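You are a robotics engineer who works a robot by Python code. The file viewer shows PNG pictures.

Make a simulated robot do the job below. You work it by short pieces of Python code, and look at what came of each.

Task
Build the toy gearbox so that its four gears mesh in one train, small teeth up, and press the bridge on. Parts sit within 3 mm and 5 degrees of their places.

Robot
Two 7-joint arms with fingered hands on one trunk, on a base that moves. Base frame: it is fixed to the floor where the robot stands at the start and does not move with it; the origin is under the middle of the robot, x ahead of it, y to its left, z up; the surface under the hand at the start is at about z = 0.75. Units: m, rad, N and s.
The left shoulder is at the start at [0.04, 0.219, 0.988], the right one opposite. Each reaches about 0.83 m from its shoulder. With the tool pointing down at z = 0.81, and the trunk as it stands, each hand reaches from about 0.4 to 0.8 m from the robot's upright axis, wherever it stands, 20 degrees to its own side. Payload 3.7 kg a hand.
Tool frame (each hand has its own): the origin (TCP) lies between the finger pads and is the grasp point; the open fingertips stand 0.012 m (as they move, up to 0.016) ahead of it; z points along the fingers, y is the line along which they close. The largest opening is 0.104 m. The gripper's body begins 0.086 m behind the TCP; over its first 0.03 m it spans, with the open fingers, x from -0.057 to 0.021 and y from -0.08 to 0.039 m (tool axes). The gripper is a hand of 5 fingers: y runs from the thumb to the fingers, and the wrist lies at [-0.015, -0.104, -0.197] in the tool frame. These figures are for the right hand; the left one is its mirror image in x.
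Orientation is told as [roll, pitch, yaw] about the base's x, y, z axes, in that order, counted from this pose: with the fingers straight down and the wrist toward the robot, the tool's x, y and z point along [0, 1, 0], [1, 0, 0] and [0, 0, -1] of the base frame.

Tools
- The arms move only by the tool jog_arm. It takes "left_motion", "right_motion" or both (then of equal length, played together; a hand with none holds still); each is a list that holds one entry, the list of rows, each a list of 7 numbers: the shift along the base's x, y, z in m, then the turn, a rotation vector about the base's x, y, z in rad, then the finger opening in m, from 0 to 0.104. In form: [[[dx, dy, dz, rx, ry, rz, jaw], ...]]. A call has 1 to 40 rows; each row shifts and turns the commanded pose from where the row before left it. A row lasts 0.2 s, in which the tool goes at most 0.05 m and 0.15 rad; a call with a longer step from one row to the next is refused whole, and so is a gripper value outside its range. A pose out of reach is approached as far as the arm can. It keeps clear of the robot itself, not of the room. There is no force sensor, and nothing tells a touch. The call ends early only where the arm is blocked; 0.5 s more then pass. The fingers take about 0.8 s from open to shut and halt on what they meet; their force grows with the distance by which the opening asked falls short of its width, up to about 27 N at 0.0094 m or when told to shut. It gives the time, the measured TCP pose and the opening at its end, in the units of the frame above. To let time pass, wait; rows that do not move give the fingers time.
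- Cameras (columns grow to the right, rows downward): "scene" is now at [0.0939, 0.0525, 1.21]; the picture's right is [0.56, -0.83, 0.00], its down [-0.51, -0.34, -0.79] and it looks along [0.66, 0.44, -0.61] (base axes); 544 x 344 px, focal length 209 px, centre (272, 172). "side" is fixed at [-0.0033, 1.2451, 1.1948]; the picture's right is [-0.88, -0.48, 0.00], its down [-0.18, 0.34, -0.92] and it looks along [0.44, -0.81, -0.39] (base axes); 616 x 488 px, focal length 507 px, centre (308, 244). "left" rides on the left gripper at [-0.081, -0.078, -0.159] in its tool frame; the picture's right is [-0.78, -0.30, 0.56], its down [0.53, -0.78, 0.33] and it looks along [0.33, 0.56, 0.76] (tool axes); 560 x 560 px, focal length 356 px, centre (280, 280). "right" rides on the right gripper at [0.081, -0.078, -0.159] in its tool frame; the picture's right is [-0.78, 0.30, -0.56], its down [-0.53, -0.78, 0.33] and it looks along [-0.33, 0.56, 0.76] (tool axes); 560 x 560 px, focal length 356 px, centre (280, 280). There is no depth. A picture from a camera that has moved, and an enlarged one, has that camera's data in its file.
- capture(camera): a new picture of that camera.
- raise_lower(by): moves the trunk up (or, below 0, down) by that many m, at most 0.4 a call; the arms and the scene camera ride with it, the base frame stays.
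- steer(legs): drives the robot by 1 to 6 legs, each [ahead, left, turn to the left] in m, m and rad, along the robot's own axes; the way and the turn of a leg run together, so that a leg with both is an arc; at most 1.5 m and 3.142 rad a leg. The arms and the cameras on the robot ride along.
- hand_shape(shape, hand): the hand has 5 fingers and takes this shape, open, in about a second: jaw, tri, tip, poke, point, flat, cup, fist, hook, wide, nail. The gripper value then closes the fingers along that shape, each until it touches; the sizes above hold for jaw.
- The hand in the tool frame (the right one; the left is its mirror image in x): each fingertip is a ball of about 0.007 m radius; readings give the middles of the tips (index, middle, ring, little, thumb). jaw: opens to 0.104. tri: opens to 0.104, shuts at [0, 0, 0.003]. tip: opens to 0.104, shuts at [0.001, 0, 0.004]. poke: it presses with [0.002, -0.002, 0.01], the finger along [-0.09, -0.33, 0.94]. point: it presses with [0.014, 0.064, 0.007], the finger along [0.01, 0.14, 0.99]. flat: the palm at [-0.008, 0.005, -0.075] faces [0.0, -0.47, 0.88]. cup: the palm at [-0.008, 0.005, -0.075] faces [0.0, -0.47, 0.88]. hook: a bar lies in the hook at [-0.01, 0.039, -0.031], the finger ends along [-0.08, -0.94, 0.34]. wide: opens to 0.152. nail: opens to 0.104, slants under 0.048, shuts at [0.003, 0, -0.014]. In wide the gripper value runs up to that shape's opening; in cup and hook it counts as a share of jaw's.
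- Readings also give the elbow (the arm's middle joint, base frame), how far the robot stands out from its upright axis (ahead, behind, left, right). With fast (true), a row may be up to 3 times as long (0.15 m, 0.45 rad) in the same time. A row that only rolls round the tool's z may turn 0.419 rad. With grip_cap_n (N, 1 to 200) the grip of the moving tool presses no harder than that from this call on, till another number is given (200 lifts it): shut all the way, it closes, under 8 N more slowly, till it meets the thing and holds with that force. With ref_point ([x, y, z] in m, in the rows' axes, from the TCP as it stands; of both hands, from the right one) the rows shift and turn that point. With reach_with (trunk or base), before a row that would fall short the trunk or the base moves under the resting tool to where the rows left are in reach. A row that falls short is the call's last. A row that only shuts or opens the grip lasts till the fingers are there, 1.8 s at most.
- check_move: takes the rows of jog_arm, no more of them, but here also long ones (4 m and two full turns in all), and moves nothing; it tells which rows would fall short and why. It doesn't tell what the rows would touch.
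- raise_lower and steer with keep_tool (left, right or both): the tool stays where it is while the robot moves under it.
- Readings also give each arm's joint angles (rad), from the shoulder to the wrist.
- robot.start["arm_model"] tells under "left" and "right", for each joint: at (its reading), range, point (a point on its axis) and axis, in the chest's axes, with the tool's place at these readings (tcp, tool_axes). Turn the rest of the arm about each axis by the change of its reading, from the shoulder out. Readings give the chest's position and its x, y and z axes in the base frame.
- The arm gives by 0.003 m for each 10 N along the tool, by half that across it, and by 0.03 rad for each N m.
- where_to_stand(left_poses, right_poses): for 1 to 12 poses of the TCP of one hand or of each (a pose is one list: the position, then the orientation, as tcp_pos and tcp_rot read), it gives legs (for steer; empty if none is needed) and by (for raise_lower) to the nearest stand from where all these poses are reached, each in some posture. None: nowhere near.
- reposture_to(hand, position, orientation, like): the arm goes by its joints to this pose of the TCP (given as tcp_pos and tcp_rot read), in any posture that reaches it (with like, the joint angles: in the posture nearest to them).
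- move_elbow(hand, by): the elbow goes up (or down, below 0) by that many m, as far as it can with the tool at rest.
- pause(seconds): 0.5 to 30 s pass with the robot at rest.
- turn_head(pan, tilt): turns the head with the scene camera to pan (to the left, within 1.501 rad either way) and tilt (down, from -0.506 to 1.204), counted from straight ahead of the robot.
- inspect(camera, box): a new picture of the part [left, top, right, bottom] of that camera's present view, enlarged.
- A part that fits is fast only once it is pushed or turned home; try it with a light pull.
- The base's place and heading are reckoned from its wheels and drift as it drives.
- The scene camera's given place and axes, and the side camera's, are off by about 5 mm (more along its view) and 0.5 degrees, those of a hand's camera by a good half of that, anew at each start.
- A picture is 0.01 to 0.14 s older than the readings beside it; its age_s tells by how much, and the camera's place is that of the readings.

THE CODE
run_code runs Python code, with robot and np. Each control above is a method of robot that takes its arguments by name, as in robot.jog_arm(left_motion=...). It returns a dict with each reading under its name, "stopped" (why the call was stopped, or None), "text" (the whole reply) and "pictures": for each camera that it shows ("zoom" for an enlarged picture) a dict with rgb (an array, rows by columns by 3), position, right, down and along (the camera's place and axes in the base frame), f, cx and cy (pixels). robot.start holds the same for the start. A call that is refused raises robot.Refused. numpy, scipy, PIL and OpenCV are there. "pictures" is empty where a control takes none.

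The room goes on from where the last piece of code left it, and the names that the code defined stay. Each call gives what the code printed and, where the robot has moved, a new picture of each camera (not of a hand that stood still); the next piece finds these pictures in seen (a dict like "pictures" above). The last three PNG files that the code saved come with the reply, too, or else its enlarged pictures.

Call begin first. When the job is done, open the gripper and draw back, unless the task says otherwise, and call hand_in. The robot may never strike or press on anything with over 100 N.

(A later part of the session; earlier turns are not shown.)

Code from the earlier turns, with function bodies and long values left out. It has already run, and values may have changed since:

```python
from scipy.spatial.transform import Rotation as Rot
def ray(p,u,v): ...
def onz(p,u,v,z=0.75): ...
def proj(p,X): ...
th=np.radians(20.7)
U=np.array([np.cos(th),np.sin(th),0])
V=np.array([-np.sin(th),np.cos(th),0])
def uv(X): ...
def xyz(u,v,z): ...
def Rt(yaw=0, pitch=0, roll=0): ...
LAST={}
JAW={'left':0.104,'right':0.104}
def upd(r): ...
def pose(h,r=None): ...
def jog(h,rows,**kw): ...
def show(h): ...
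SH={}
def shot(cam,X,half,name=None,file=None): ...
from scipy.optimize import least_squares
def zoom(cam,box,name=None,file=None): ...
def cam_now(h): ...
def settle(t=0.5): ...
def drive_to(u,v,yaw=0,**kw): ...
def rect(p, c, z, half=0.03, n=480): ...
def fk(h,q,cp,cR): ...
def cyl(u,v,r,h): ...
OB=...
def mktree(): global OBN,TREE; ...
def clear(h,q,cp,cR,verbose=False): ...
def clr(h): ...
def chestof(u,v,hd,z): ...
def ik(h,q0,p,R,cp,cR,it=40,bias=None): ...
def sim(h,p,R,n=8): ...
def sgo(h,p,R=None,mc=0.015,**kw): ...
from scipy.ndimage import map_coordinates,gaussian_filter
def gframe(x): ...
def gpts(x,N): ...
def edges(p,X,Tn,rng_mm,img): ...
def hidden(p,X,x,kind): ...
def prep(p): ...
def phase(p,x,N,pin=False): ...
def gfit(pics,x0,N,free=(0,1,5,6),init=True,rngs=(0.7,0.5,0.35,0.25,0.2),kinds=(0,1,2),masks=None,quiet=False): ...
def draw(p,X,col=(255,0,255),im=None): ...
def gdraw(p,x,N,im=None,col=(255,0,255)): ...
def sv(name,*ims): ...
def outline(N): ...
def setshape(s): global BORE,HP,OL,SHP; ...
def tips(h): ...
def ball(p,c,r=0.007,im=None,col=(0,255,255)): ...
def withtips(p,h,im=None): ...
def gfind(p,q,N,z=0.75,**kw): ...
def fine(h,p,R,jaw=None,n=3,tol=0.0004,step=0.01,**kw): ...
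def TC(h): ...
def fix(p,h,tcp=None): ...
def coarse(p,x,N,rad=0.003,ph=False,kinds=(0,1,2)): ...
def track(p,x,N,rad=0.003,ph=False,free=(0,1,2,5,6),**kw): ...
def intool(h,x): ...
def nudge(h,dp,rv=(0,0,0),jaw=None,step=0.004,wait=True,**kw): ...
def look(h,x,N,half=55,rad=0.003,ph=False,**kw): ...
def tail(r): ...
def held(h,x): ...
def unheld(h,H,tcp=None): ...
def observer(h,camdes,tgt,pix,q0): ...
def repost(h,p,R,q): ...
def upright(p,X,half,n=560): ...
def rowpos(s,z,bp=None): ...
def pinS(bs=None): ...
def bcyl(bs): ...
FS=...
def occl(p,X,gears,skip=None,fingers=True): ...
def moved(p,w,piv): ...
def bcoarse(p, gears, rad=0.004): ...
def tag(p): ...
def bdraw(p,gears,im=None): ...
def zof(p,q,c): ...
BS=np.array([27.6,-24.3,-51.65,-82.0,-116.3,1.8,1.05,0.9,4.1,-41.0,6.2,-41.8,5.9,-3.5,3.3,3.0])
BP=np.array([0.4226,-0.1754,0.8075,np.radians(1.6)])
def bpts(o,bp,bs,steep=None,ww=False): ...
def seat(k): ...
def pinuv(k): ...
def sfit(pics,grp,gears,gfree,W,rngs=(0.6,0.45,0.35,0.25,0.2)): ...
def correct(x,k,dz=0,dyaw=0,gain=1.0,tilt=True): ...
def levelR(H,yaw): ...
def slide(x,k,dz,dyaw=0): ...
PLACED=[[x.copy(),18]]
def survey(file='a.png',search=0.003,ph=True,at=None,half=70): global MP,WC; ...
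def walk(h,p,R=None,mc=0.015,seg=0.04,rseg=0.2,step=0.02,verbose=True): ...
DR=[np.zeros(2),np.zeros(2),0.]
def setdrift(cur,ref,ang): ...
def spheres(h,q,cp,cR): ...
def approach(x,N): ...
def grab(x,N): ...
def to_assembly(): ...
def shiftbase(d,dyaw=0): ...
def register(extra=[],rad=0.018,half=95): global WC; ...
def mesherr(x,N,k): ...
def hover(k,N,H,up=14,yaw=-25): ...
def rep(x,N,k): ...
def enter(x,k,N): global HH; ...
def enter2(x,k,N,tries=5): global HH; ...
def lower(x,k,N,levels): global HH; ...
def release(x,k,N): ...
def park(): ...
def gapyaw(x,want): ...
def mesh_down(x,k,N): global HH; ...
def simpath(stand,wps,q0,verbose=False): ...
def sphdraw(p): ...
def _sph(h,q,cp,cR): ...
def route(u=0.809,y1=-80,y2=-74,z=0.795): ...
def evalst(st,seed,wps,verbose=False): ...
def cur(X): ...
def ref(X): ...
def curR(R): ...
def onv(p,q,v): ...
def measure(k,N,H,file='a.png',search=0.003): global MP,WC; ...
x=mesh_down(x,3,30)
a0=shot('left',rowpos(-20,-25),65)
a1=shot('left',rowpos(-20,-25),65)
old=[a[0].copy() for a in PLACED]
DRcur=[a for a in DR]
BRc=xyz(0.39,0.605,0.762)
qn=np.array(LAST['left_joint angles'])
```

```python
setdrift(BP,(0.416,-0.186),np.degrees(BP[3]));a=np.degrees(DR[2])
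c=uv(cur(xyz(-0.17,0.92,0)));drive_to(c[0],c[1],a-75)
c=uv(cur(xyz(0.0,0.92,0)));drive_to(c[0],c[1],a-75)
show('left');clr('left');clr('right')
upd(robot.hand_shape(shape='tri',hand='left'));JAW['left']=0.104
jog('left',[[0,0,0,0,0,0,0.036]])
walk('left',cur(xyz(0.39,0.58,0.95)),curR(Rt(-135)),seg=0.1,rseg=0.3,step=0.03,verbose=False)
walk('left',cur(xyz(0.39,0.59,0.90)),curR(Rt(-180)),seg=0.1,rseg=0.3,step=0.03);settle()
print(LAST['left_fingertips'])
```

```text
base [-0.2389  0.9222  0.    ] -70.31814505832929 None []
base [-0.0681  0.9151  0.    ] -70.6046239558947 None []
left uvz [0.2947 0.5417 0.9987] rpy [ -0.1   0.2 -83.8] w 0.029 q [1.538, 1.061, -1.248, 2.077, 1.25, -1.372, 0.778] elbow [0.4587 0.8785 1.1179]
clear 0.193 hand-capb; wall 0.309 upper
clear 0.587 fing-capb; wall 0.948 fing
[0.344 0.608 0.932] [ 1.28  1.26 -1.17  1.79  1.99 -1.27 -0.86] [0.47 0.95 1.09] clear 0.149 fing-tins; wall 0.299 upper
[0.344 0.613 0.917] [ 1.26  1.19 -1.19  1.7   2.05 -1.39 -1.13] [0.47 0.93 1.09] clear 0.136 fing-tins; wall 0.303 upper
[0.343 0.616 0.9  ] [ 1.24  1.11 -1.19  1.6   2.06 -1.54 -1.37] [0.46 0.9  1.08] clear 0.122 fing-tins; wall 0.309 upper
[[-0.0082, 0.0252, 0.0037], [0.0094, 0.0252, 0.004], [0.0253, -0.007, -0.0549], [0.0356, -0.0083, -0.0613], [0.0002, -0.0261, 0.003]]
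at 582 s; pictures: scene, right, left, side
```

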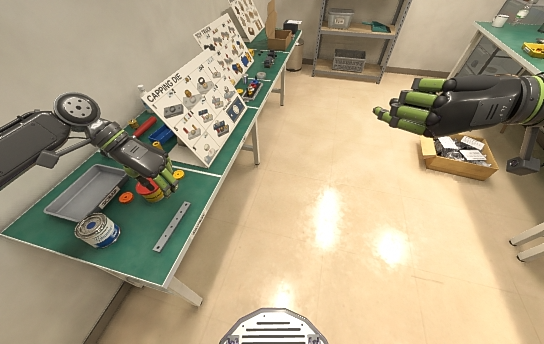

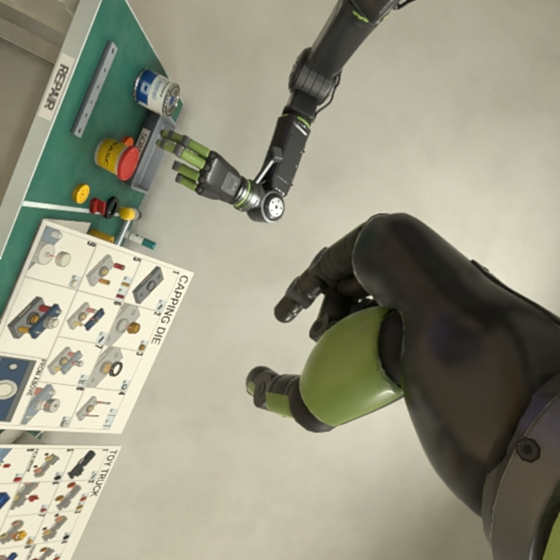

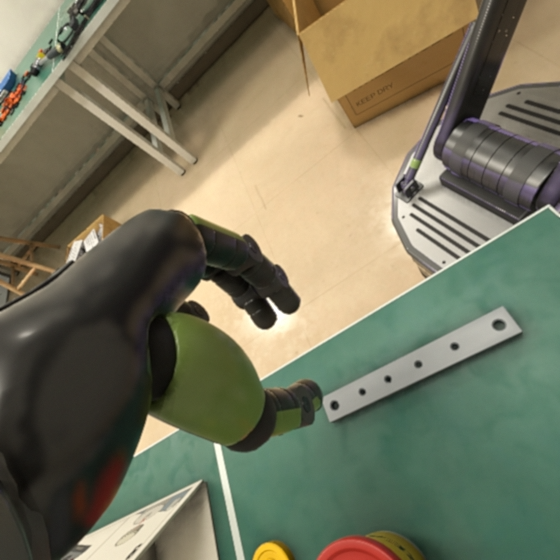

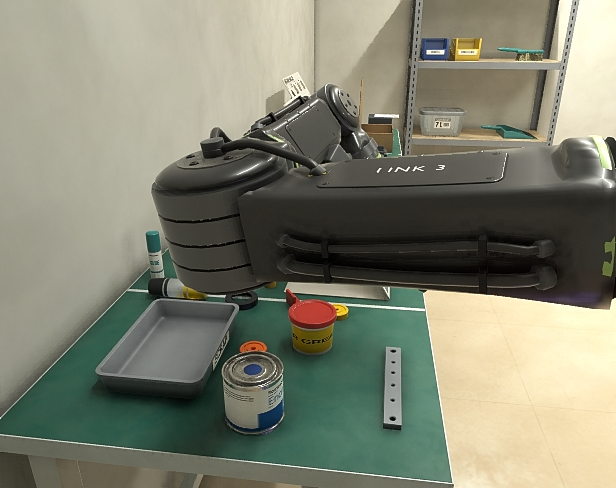

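```python
# bridge shape, mm: end +s, end -s, half width, thickness, pin-hole rim r, post-hole rim r
BRS=np.array([38.2,-126.7,10.6,7.5,3.1,4.5])
def brframe(y):
    # y: u,v,z of the underside's middle (s=-44.2), tilt about u, tilt about v, heading of +s (0 = +v)
    return xyz(*y[:3]),Rot.from_euler('z',th).as_matrix()@Rot.from_rotvec([y[3],y[4],0]).as_matrix()@Rot.from_euler('z',y[5]).as_matrix()
SC=-44.2
def brlocal(sh,sides):
    a,b,w,t,r1,r2=sh;P=[];Tn=[];K=[]
    def add(p,tn,k): P.append(p);Tn.append(np.broadcast_to(tn,p.shape));K.extend([k]*len(p))
    ss=np.linspace(b+2,a-2,60);ww=np.linspace(-w+1.5,w-1.5,12);o=np.ones
    for sg in(1,-1):
        add(np.c_[sg*w*o(60),ss,t*o(60)],[0,1,0],0)
        if sides[0]==sg: add(np.c_[sg*w*o(60),ss,0*o(60)],[0,1,0],2)
    for sg,e in((1,a),(-1,b)):
        add(np.c_[ww,e*o(12),t*o(12)],[1,0,0],0)
        if sides[1]==sg: add(np.c_[ww,e*o(12),0*o(12)],[1,0,0],2)
    an=np.arange(20)*np.pi/10
    for s,r in[(BS[0],r2),(BS[4],r2)]+[(s,r1) for s in pinS()]: add(np.c_[r*np.cos(an),s+r*np.sin(an),t*o(20)],np.c_[-np.sin(an),np.cos(an),0*an],1)
    return (np.vstack(P)-[0,SC,0])/1000,np.vstack(Tn),np.array(K)
def brsides(p,y):
    c,R=brframe(y);o=R.T@(p['position']-c);return (np.sign(o[0]) if abs(o[0])>0.02 else 0,np.sign(o[1]) if abs(o[1])>0.09 else 0)
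def brpts(y,sides,sh=None):
    P,Tn,K=brlocal(BRS if sh is None else sh,sides);c,R=brframe(y);return c+P@R.T,Tn@R.T,K
FS_TIP=list(FS)
FS=[((x,y,z),r) for x in(-0.008,0.009) for y,z,r in((0.017,0.004,.008),(0.022,-0.002,.009),(0.027,-0.009,.0095),(0.033,-0.018,.01),(0.038,-0.03,.011),(0.038,-0.045,.011))]+[((0,-0.018,0.003),.010),((0,-0.02,-0.006),.010),((0,-0.022,-0.015),.0105),((0,-0.025,-0.027),.011),((0,-0.03,-0.04),.012),((0,-0.035,-0.06),.017),((0,-0.04,-0.08),.017)]+[((x,y,z),.011) for x in(0.028,0.043) for y,z in((0.025,-0.035),(0.01,-0.045))]
def brfit(pics,y0,free=(0,1,2,5),shape=(),rngs=(1.2,0.8,0.5,0.4,0.3),quiet=False,mask=True):
    global BRS
    y=np.array(y0,float);free=list(free);shape=list(shape)
    for rg in rngs:
        E=[]
        for p in pics:
            sd=brsides(p,y);X,Tn,K=brpts(y,sd);q,n,w,sc=edges(p,X,Tn,rg,prep(p));E.append((sd,q,n,w*(~occl(p,X,[]) if mask else 1),sc))
        def res(z):
            yy=y.copy();yy[free]+=z[:len(free)]*1e-3;sh=BRS.copy();sh[shape]+=z[len(free):]
            return np.concatenate([((proj(p,brpts(yy,sd,sh)[0])-q)*n).sum(1)/sc*w for p,(sd,q,n,w,sc) in zip(pics,E)])
        s=least_squares(res,np.zeros(len(free)+len(shape)),loss='cauchy',f_scale=rg/4,x_scale='jac',max_nfev=15);y[free]+=s.x[:len(free)]*1e-3;BRS[shape]+=s.x[len(free):]
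    r=s.fun[s.fun!=0]
    if not quiet: print('bridge',y[:3].round(5),np.degrees(y[3:]).round(2),'med %.3f n %d'%(np.median(np.abs(r)),len(r)),BRS.round(2) if shape else '')
    return y
def brdraw(p,y,im=None,mask=True):
    X,Tn,K=brpts(y,brsides(p,y));return draw(p,X[~occl(p,X,[])] if mask else X,(255,0,255),im)
L=cam_now('left');A=onz(L,334,405,0.7585);B=onz(L,498.5,325,0.7585);print(uv(A),uv(B),np.linalg.norm(A-B))
d=uv(A-B);yb_=np.r_[uv((A+B)/2)[:2],0.751,0,0,np.arctan2(-d[0],d[1])]
pb1=tag(shot('left',(A+B)/2,110));pb2=tag(shot('left',A*0.75+B*0.25,55));pb3=tag(shot('left',A*0.25+B*0.75,60))
yb_=brfit([pb1,pb2,pb3],yb_,shape=range(6));yb_=brfit([pb1,pb2,pb3],yb_,shape=range(6),rngs=(0.4,0.3))
sv('a.png',brdraw(pb1,yb_),brdraw(pb2,yb_),brdraw(pb3,yb_))
```

```text
[0.3464 0.5683 0.7585] [0.3393 0.7126 0.7585] 0.14447399808389297
bridge [0.3434 0.6405 0.7589] [   0.      0.   -177.04] med 0.046 n 681 [  37.28 -126.65   10.9     0.      2.91    4.19]
bridge [0.3434 0.6405 0.7589] [   0.      0.   -177.04] med 0.046 n 681 [  37.29 -126.65   10.9     0.01    2.91    4.19]
at 582 s; pictures: a.png
```

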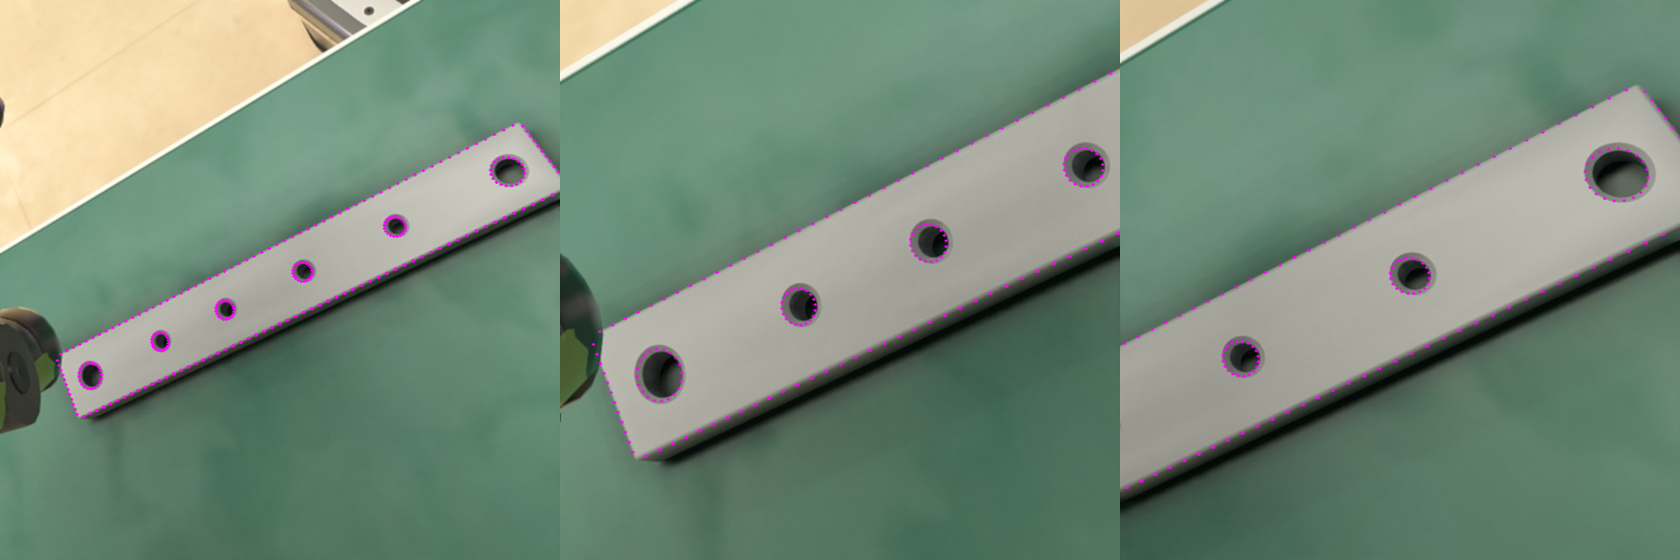

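```python
sb=SH['sbr']
for top,bot in(((139,388),(137,439)),((324,406),(319,460))):
    X=onz(sb,*bot,0.7485);o,d=ray(sb,*top);t=((X-o)[:2]@d[:2])/(d[:2]@d[:2]);print('thick',(o+t*d-X)*1000)
print('width',np.linalg.norm(onz(sb,139,388,0.7565)-onz(sb,324,406,0.7565)))
for c,l,r_ in(((232,338),(192,335),(272,341)),((232,345),(200,343),(264,347)),((235,151),(207,149),(263,153)),((233,157),(214,156),(253,158))): print(np.linalg.norm(onz(sb,*l,0.7565)-onz(sb,*r_,0.7565))/2)
c,R=brframe(yb_)
h1=c+R@np.array([0,BS[4]-SC,0])/1000;h2=c+R@np.array([0,BS[3]-SC,0])/1000
q1=shot('left',h1,22);q2=shot('left',h2,20)
sv('a.png',rect(q1,h1,h1[2],0.014,560),rect(q2,h2,h2[2],0.014,560))
```

```text
thick [0.1966 0.0628 7.7503]
thick [-0.0063 -0.0017  8.2163]
width 0.021727417415888205
0.004772273035328847
0.0038148013988563052
0.0035066456577299426
0.0024428304362274205
at 582 s; pictures: a.png
```

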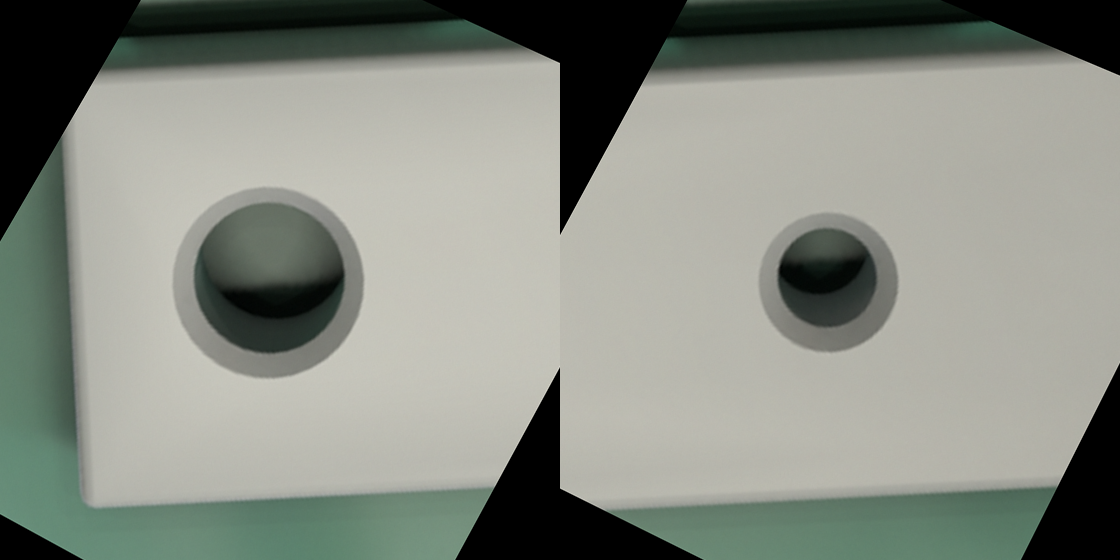

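```python
BRS=np.array([37.7,-126.15,10.9,8.0,3.5,4.75])
yb_[2]=0.751;yb_[:2]=uv((A+B)/2)[:2]
yb_=brfit([pb1,pb2,pb3],yb_,rngs=(0.6,0.5,0.4,0.3));print(yb_)
sv('b.png',brdraw(pb2,yb_),brdraw(pb3,yb_))
setdrift(yb_,(0.39,0.605),np.degrees(yb_[5])+180)
ywB=np.degrees(yb_[5])
walk('left',xyz(yb_[0],yb_[1],0.81),Rt(ywB),seg=0.05,step=0.02);settle()
def brcoarse(p,y,rad=0.003,mask=True):
    g=prep(p);gx=np.gradient(g,axis=1);gy=np.gradient(g,axis=0);X,Tn,K=brpts(y,brsides(p,y));m=(~occl(p,X,[]) if mask else np.ones(len(X),bool));X=X[m];Tn=Tn[m]
    sc=p['f']/np.mean((X-p['position'])@p['along']);J=[gaussian_filter(a.sum(2),max(0.7,sc*1.2e-4)) for a in(gx*gx,gy*gy,gx*gy)]
    q=proj(p,X);t=proj(p,X+Tn*1e-4)-q;t/=np.linalg.norm(t,axis=1,keepdims=True);nx,ny=t[:,1],-t[:,0]
    d=np.arange(-rad,rad+1e-6,0.00025);D=np.array([(a,b) for a in d for b in d]);Q=proj(p,X[None]+(D[:,:1]*U+D[:,1:]*V)[:,None]).astype(int)
    ins=(Q[...,0]>=0)&(Q[...,1]>=0)&(Q[...,0]<g.shape[1])&(Q[...,1]<g.shape[0]);a=np.clip(Q[...,1],0,g.shape[0]-1);b=np.clip(Q[...,0],0,g.shape[1]-1)
    al=J[0][a,b]*nx*nx+J[1][a,b]*ny*ny+2*J[2][a,b]*nx*ny;tot=J[0][a,b]+J[1][a,b]
    y=np.array(y);y[:2]+=D[((2*al-tot)/(tot+1.5)*ins).sum(1).argmax()];return y
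def brlook(y,free=(0,1,2,5),rad=0.003,file='a.png'):
    c,R=brframe(y);p1=tag(shot('left',c+R[:,1]*(-0.005),150));p2=tag(shot('left',c+R[:,1]*(-0.04),85));p3=tag(shot('left',c+R[:,1]*(0.045),70))
    y=brfit([p1,p2,p3],brcoarse(p2,y,rad),free,rngs=(0.7,0.5,0.4,0.3,0.25))
    P0,Rr=pose('left');c,R=brframe(y);print('   in tool',Rr.T@(c-P0)*1000,'axes',(Rr.T@R[:,1]).round(3),(Rr.T@R[:,2]).round(3))
    if file: sv(file,brdraw(p1,y),brdraw(p2,y))
    return y
yb_=brlook(yb_)
```

```text
bridge [0.3435 0.6411 0.7512] [   0.      0.   -177.02] med 0.061 n 682 
[ 0.3435  0.6411  0.7512  0.      0.     -3.0895]
[0.342 0.629 0.854] [ 1.17  1.14 -1.25  1.63  2.04 -1.43 -1.44] [0.46 0.91 1.07] clear 0.095 fing-tins; wall 0.313 upper
[0.345 0.64  0.81 ] [ 1.08  1.15 -1.27  1.61  2.02 -1.36 -1.54] [0.46 0.92 1.05] clear 0.087 fing-tins; wall 0.314 upper
bridge [0.3434 0.6419 0.7511] [   0.      0.   -176.99] med 0.065 n 414 
   in tool [-2.0114  1.4307 59.3124] axes [ 1.    -0.004  0.005] [ 0.005  0.002 -1.   ]
at 585 s; pictures: scene, left, side, b.png, a.png
```

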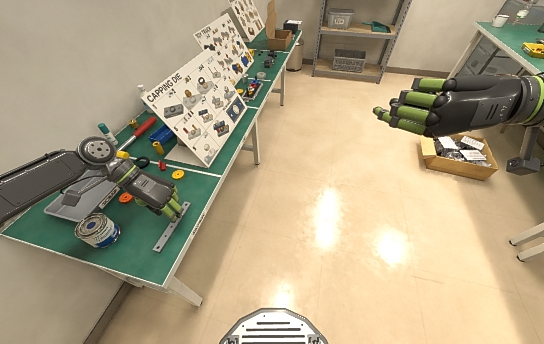

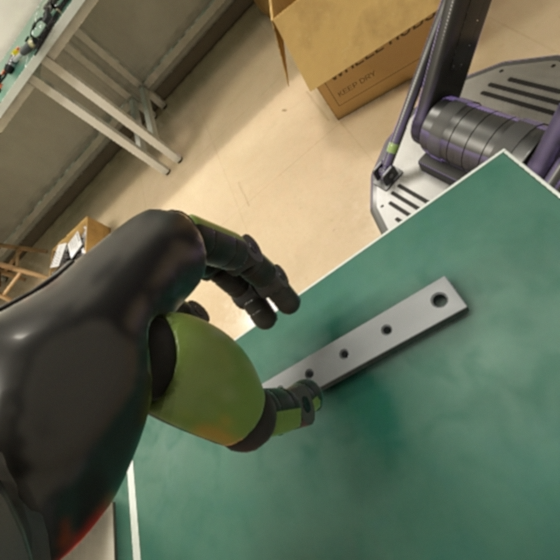

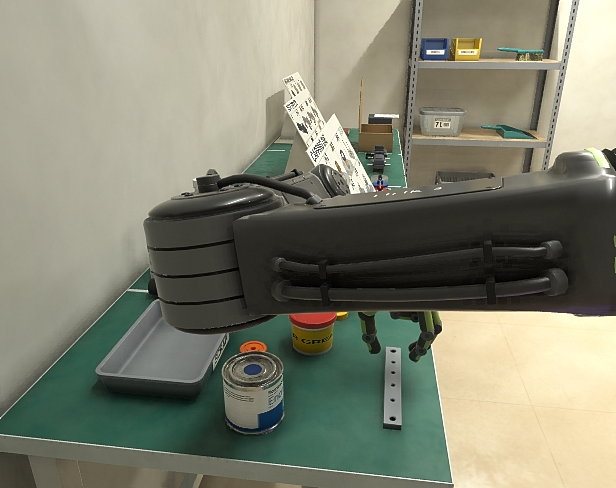

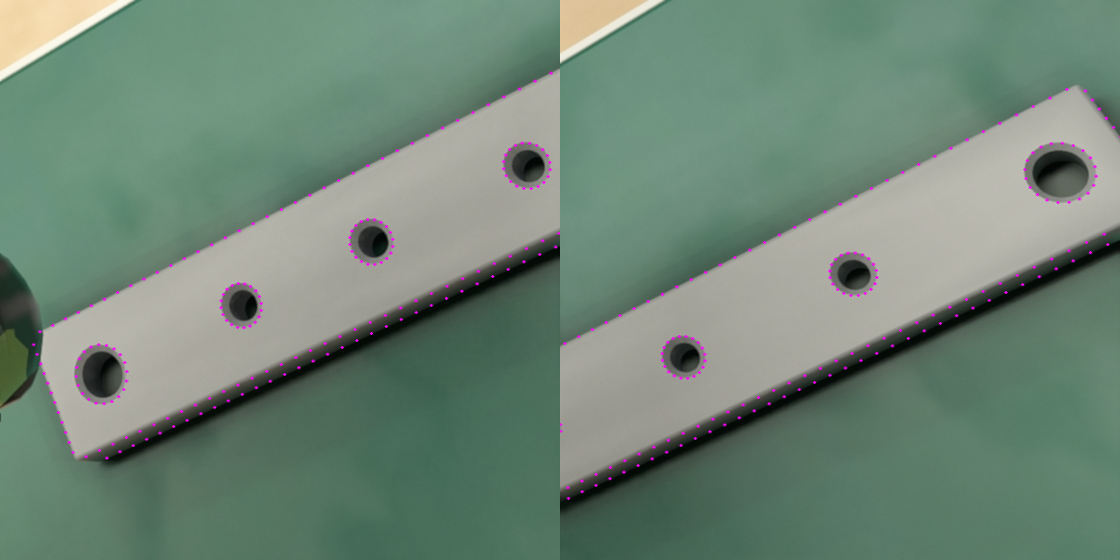

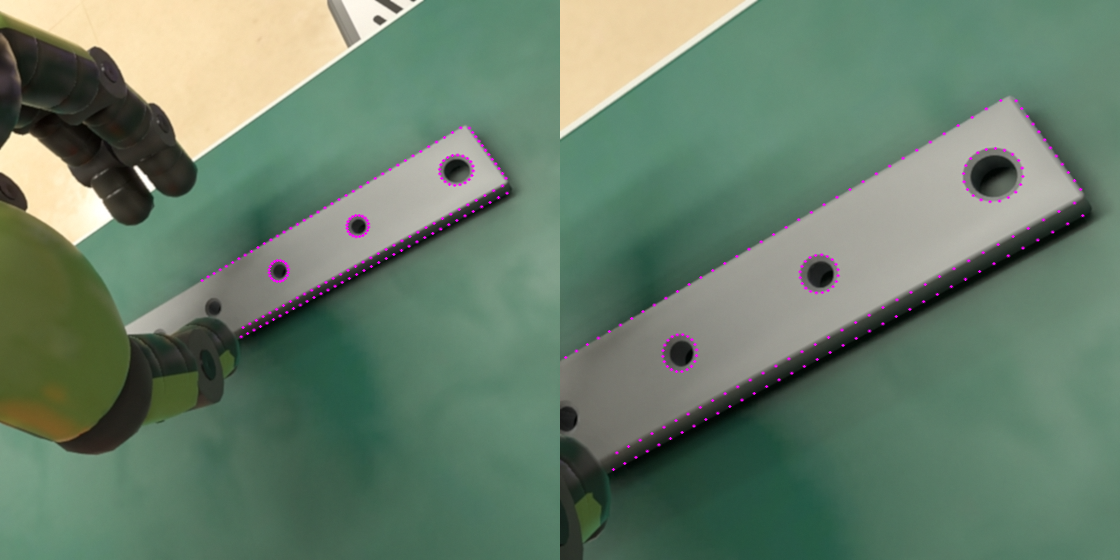

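```python
def brtool(y): P0,Rr=pose('left');return Rr.T@(brframe(y)[0]-P0)
for zt in(0.024,0.0135):
    nudge('left',pose('left')[1]@(brtool(yb_)-[0.0003,0,zt]),step=0.008 if zt>0.02 else 0.003);yb_=brlook(yb_)
print(LAST['left_fingertips'])
sv('b.png',zoom('side',[355,345,435,408])['rgb'])
```

```text
bridge [0.3423 0.6407 0.7519] [   0.      0.   -177.01] med 0.066 n 367 
   in tool [ 1.4364 -0.319  25.5953] axes [ 1.    -0.004  0.005] [ 0.005  0.002 -1.   ]
bridge [0.3439 0.6412 0.7517] [   0.      0.   -176.98] med 0.064 n 355 
   in tool [ 0.3706  0.6796 12.5966] axes [ 1.    -0.004  0.003] [ 0.003  0.002 -1.   ]
[[-0.0082, 0.0252, 0.0037], [0.0094, 0.0252, 0.004], [0.0253, -0.007, -0.0549], [0.0356, -0.0083, -0.0613], [0.0002, -0.0261, 0.003]]
at 589 s; pictures: scene, left, side, a.png, b.png
```

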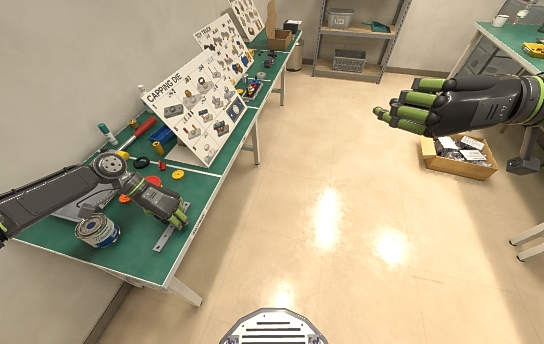

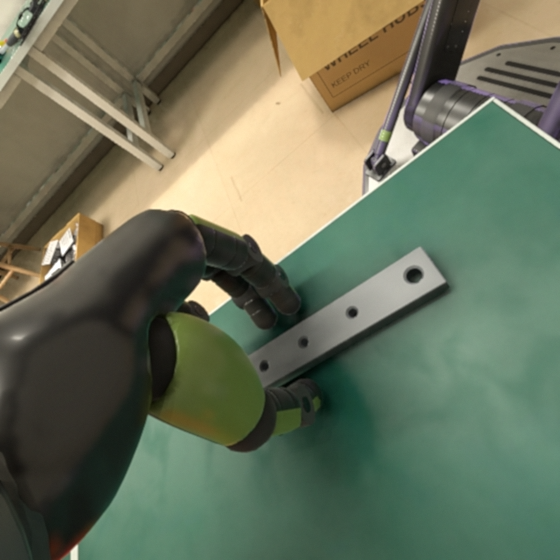

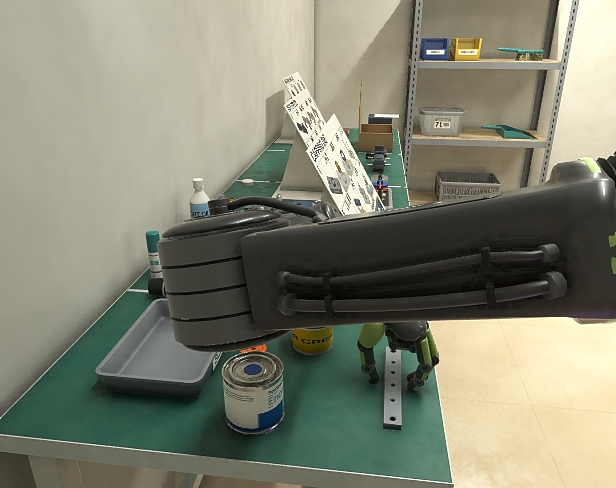

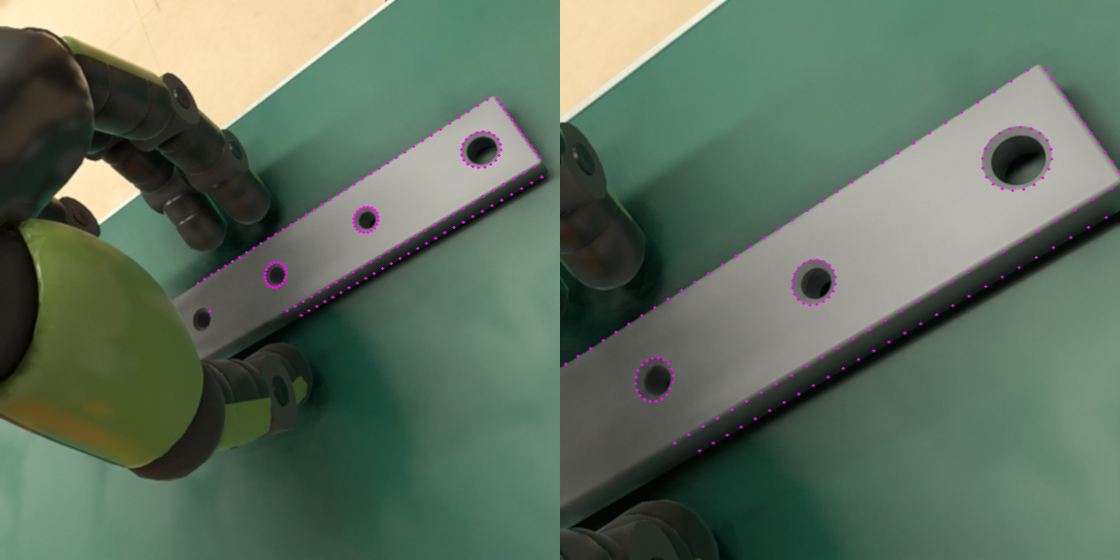

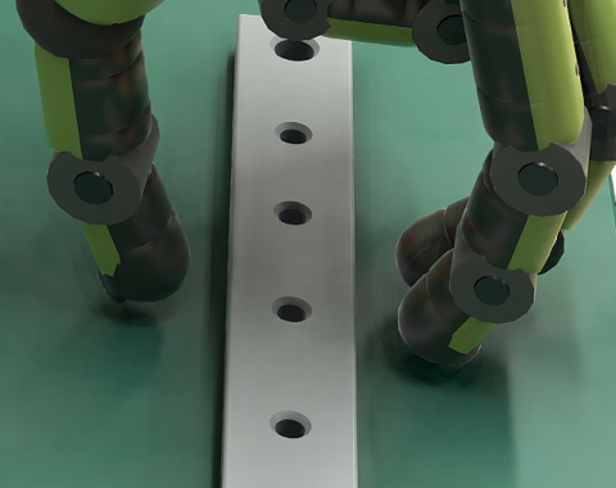

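```python
nudge('left',[0,0,-0.0015]);yb_=brlook(yb_,file=None)
i0=zoom('side',[360,355,430,410])['rgb']
nudge('left',[0,0,0],jaw=0.027,grip_cap_n=12)
nudge('left',[0,0,0],jaw=0.0);print(LAST['left_grip_width'],LAST['left_fingertips'])
yb_=brlook(yb_,free=range(6))
sv('b.png',i0,zoom('side',[360,355,430,410])['rgb'])
```

```text
bridge [0.3439 0.6411 0.7512] [   0.      0.   -176.97] med 0.071 n 354 
   in tool [-0.0093  0.0892 10.6901] axes [ 1.    -0.005  0.003] [ 0.003  0.002 -1.   ]
0.0144 [[-0.0089, 0.0117, 0.0031], [0.0089, 0.0113, 0.0032], [0.0257, -0.0065, -0.0586], [0.0347, -0.0083, -0.0649], [-0.0001, -0.0108, 0.0011]]
bridge [0.3448 0.6411 0.7531] [   0.76    0.24 -177.77] med 0.056 n 349 
   in tool [-0.2321 -1.011  11.2946] axes [1.    0.009 0.021] [ 0.021 -0.002 -1.   ]
at 593 s; pictures: scene, left, side, a.png, b.png
```

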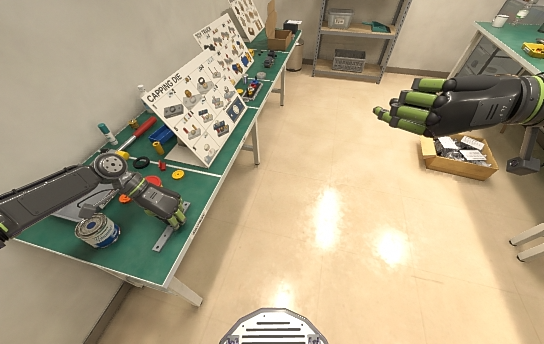

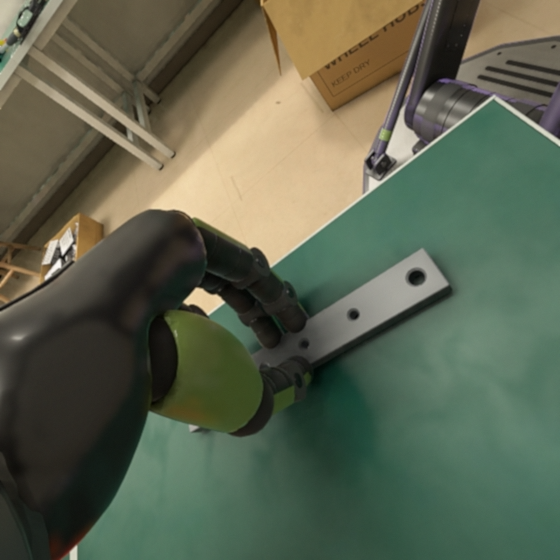

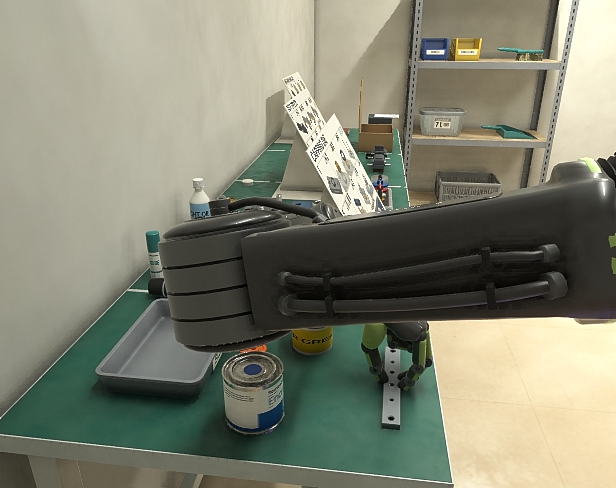

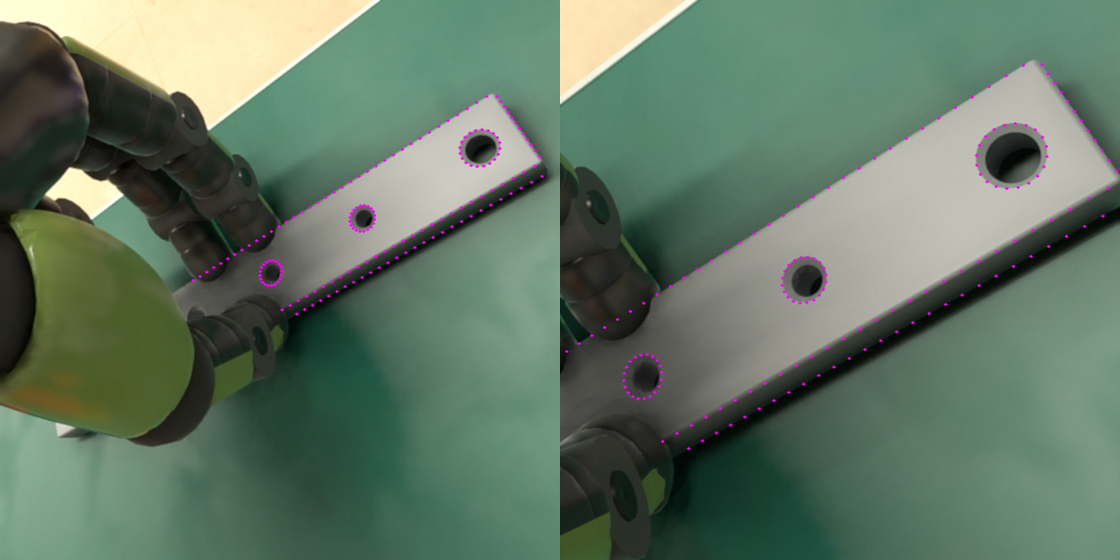

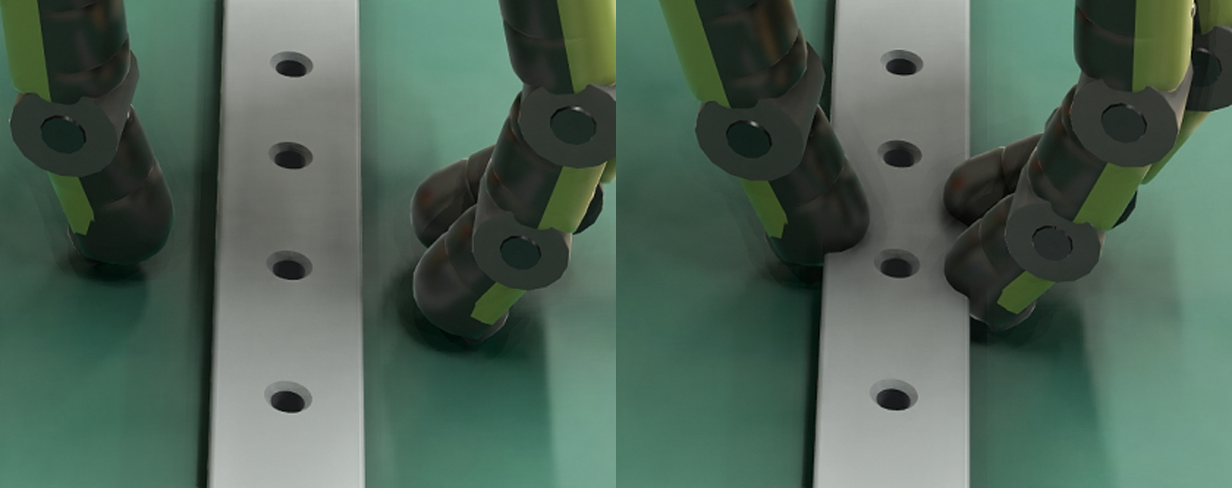

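```python
nudge('left',[0,0,0.008],step=0.002);print(LAST['left_grip_width'],LAST['left_fingertips'])
i0=zoom('side',[350,335,440,440])['rgb'];sv('b.png',i0,cam_now('left')['rgb'])
```

```text
0.0115 [[-0.0083, 0.0104, 0.0039], [0.0089, 0.0113, 0.0032], [0.0258, -0.0043, -0.0662], [0.0373, -0.0051, -0.0709], [0.0002, -0.0119, 0.0025]]
at 595 s; pictures: scene, left, side, b.png
```

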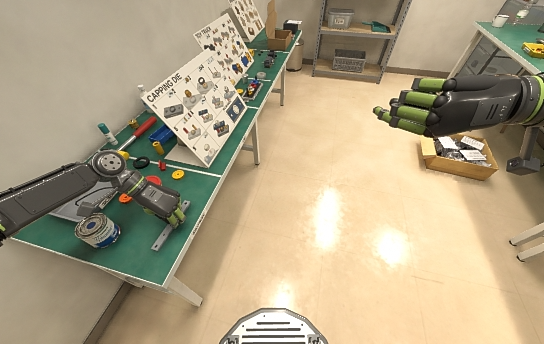

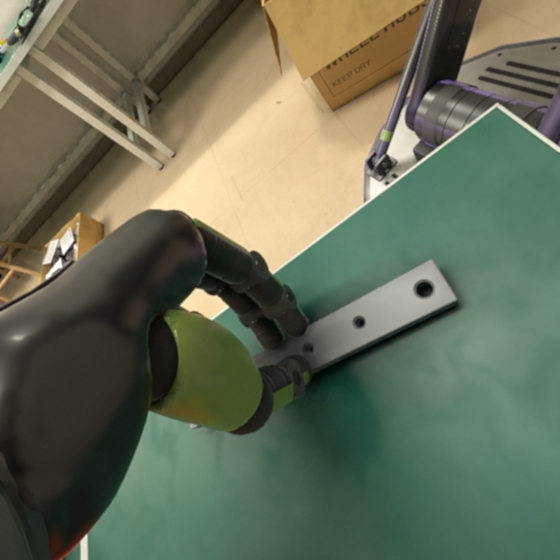

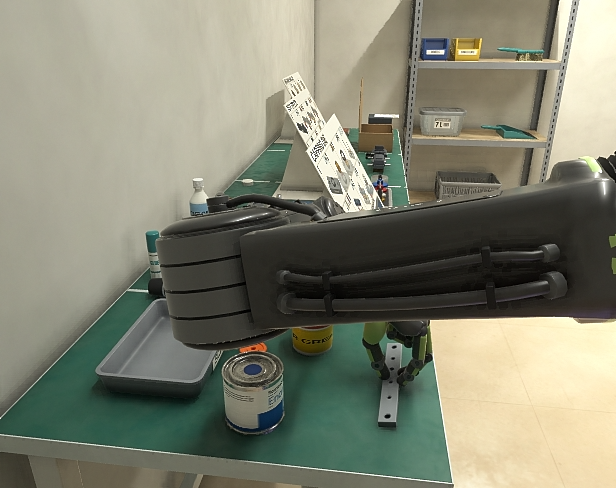

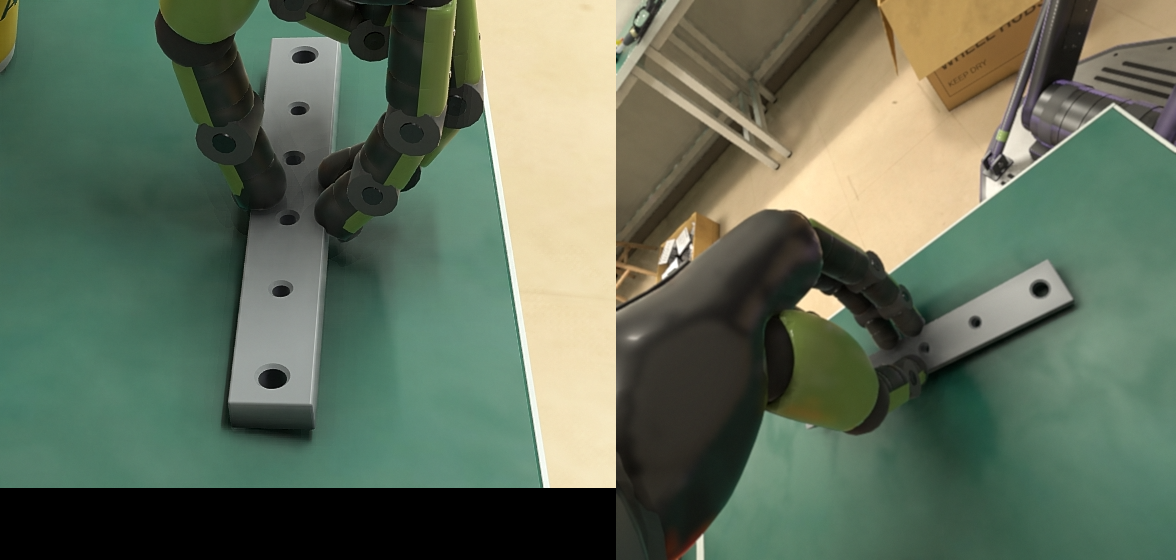

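```python
nudge('left',[0,0,-0.005],step=0.002)
nudge('left',[0,0,0],jaw=0.040)
nudge('left',[0,0,0.05],step=0.01)
r=upd(robot.hand_shape(shape='nail',hand='left'));JAW['left']=r['left_grip_width'];print(r['left_grip_width'],r['left_fingertips'])
for j in(0.048,0.032,0.020,0.032):
    nudge('left',[0,0,0],jaw=j);print(j,LAST['left_grip_width'],LAST['left_fingertips'])
sv('b.png',zoom('side',[345,315,445,395])['rgb'],cam_now('left')['rgb'])
```

```text
0.0905 [[-0.0012, 0.0569, 0.002], [0.0082, -0.0039, -0.044], [0.0255, -0.0068, -0.0546], [0.0357, -0.0073, -0.0613], [0.0, -0.059, 0.0027]]
0.048 0.0478 [[-0.0012, 0.0311, -0.0136], [0.0086, -0.0045, -0.0474], [0.0248, -0.007, -0.0543], [0.0357, -0.0084, -0.0621], [-0.0011, -0.0314, -0.014]]
0.032 0.0313 [[-0.0022, 0.0232, -0.0138], [0.0086, -0.0045, -0.0474], [0.0248, -0.007, -0.0543], [0.036, -0.0076, -0.061], [-0.0022, -0.0243, -0.0153]]
0.02 0.0197 [[-0.0034, 0.0164, -0.0141], [0.0086, -0.0042, -0.0471], [0.0244, -0.0065, -0.0547], [0.0368, -0.0083, -0.0604], [-0.002, -0.0185, -0.0147]]
0.032 0.0323 [[-0.0019, 0.0232, -0.0132], [0.0086, -0.0042, -0.0471], [0.0244, -0.0065, -0.0547], [0.0368, -0.0083, -0.0604], [-0.0022, -0.0242, -0.0153]]
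at 608 s; pictures: scene, left, side, b.png
```

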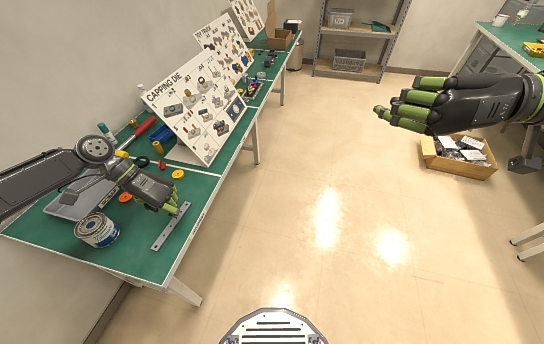

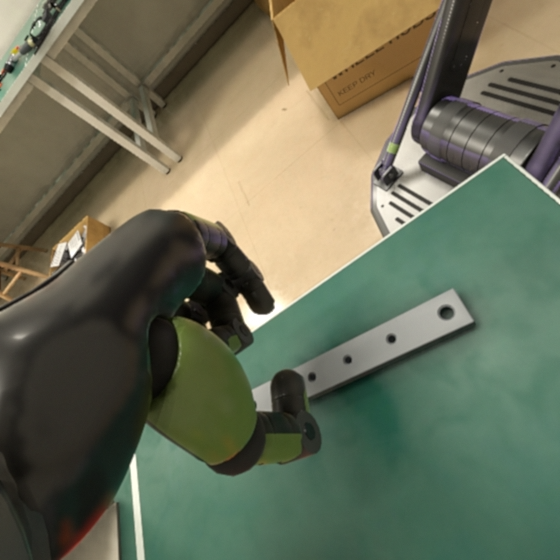

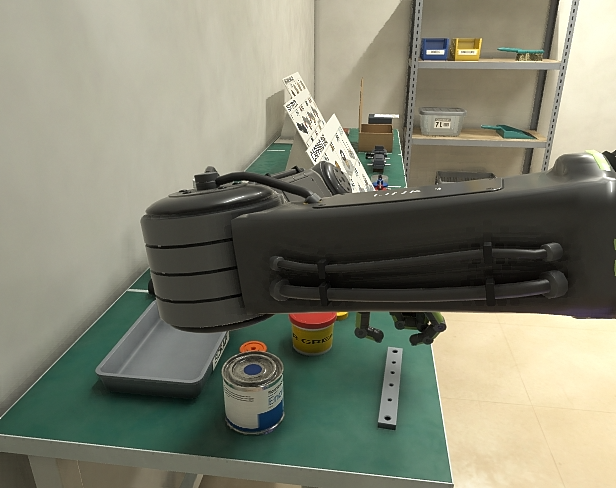

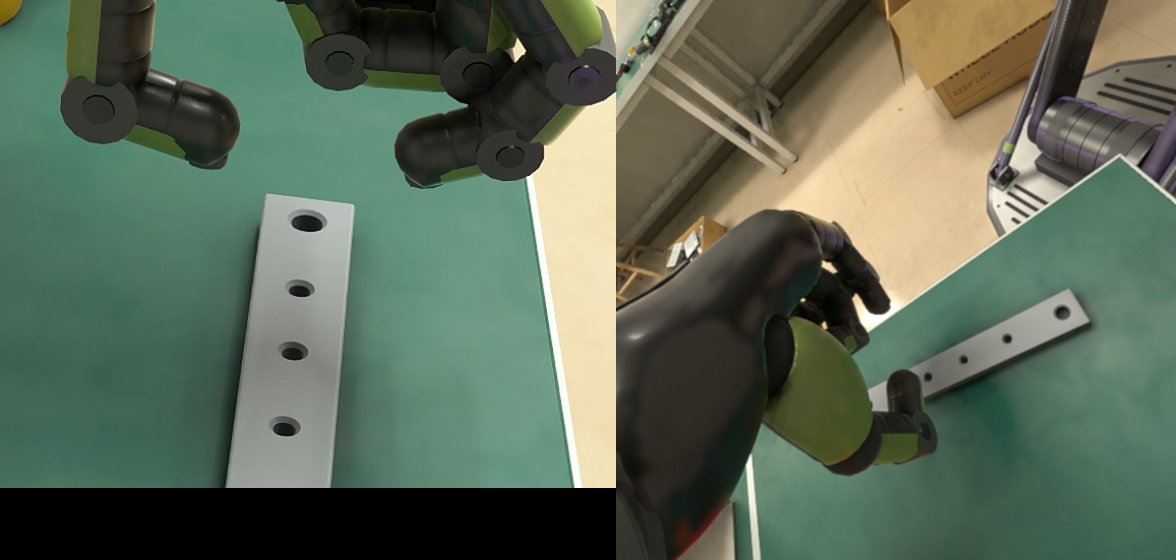

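```python
FS_TRI=list(FS)
FS=[((-0.002,0.018,-0.014),.0085),((-0.002,0.026,-0.016),.009),((-0.002,0.035,-0.019),.010),((-0.002,0.042,-0.03),.011),((-0.002,0.042,-0.045),.011),((-0.002,-0.019,-0.015),.010),((-0.002,-0.028,-0.017),.010),((-0.002,-0.038,-0.02),.011),((-0.002,-0.04,-0.033),.011),((-0.002,-0.04,-0.045),.013),((0,-0.042,-0.06),.017),((0,-0.045,-0.08),.017)]+[((x,y,z),.011) for x in(0.012,0.028,0.043) for y,z in((0.025,-0.035),(0.01,-0.045))]
L=cam_now('left');A=onz(L,347.5,359.5,0.759);B=onz(L,446,313,0.759);d=uv(A-B);print(np.linalg.norm(A-B))
hd=np.arctan2(-d[0],d[1]);c=B+(A-B)/np.linalg.norm(A-B)*(SC-BS[4])/1000
yb_=brlook(np.r_[uv(c)[:2],0.751,0,0,hd],file=None)
walk('left',xyz(yb_[0],yb_[1],0.775)+Rt(np.degrees(yb_[5]))@[0.002,0.0005,0],Rt(np.degrees(yb_[5])),verbose=False,step=0.01);settle()
yb_=brlook(yb_,file=None)
for zt in(0.006,-0.003):
    nudge('left',pose('left')[1]@(brtool(yb_)-[-0.002,-0.0005,zt]),step=0.004);yb_=brlook(yb_)
sv('b.png',zoom('side',[350,352,430,415])['rgb'])
```

```text
0.06468015488235071
bridge [0.3456 0.6424 0.7522] [  0.     0.   179.69] med 0.075 n 466 
   in tool [-1.3881 -1.2062 62.87  ] axes [0.998 0.055 0.004] [ 0.004  0.    -1.   ]
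bridge [0.3469 0.6413 0.7529] [  0.     0.   179.58] med 0.067 n 388 
   in tool [-1.6495 -0.512  24.9165] axes [1.    0.008 0.004] [ 0.004  0.003 -1.   ]
bridge [0.3449 0.6416 0.7525] [  0.     0.   179.54] med 0.067 n 349 
   in tool [-2.0124 -0.5887  6.4307] axes [1.    0.008 0.004] [ 0.004  0.003 -1.   ]
bridge [0.3453 0.6416 0.751 ] [  0.     0.   179.55] med 0.075 n 323 
   in tool [-1.3446 -0.9649 -3.6831] axes [1.    0.008 0.004] [ 0.004  0.003 -1.   ]
at 613 s; pictures: scene, left, side, a.png, b.png
```

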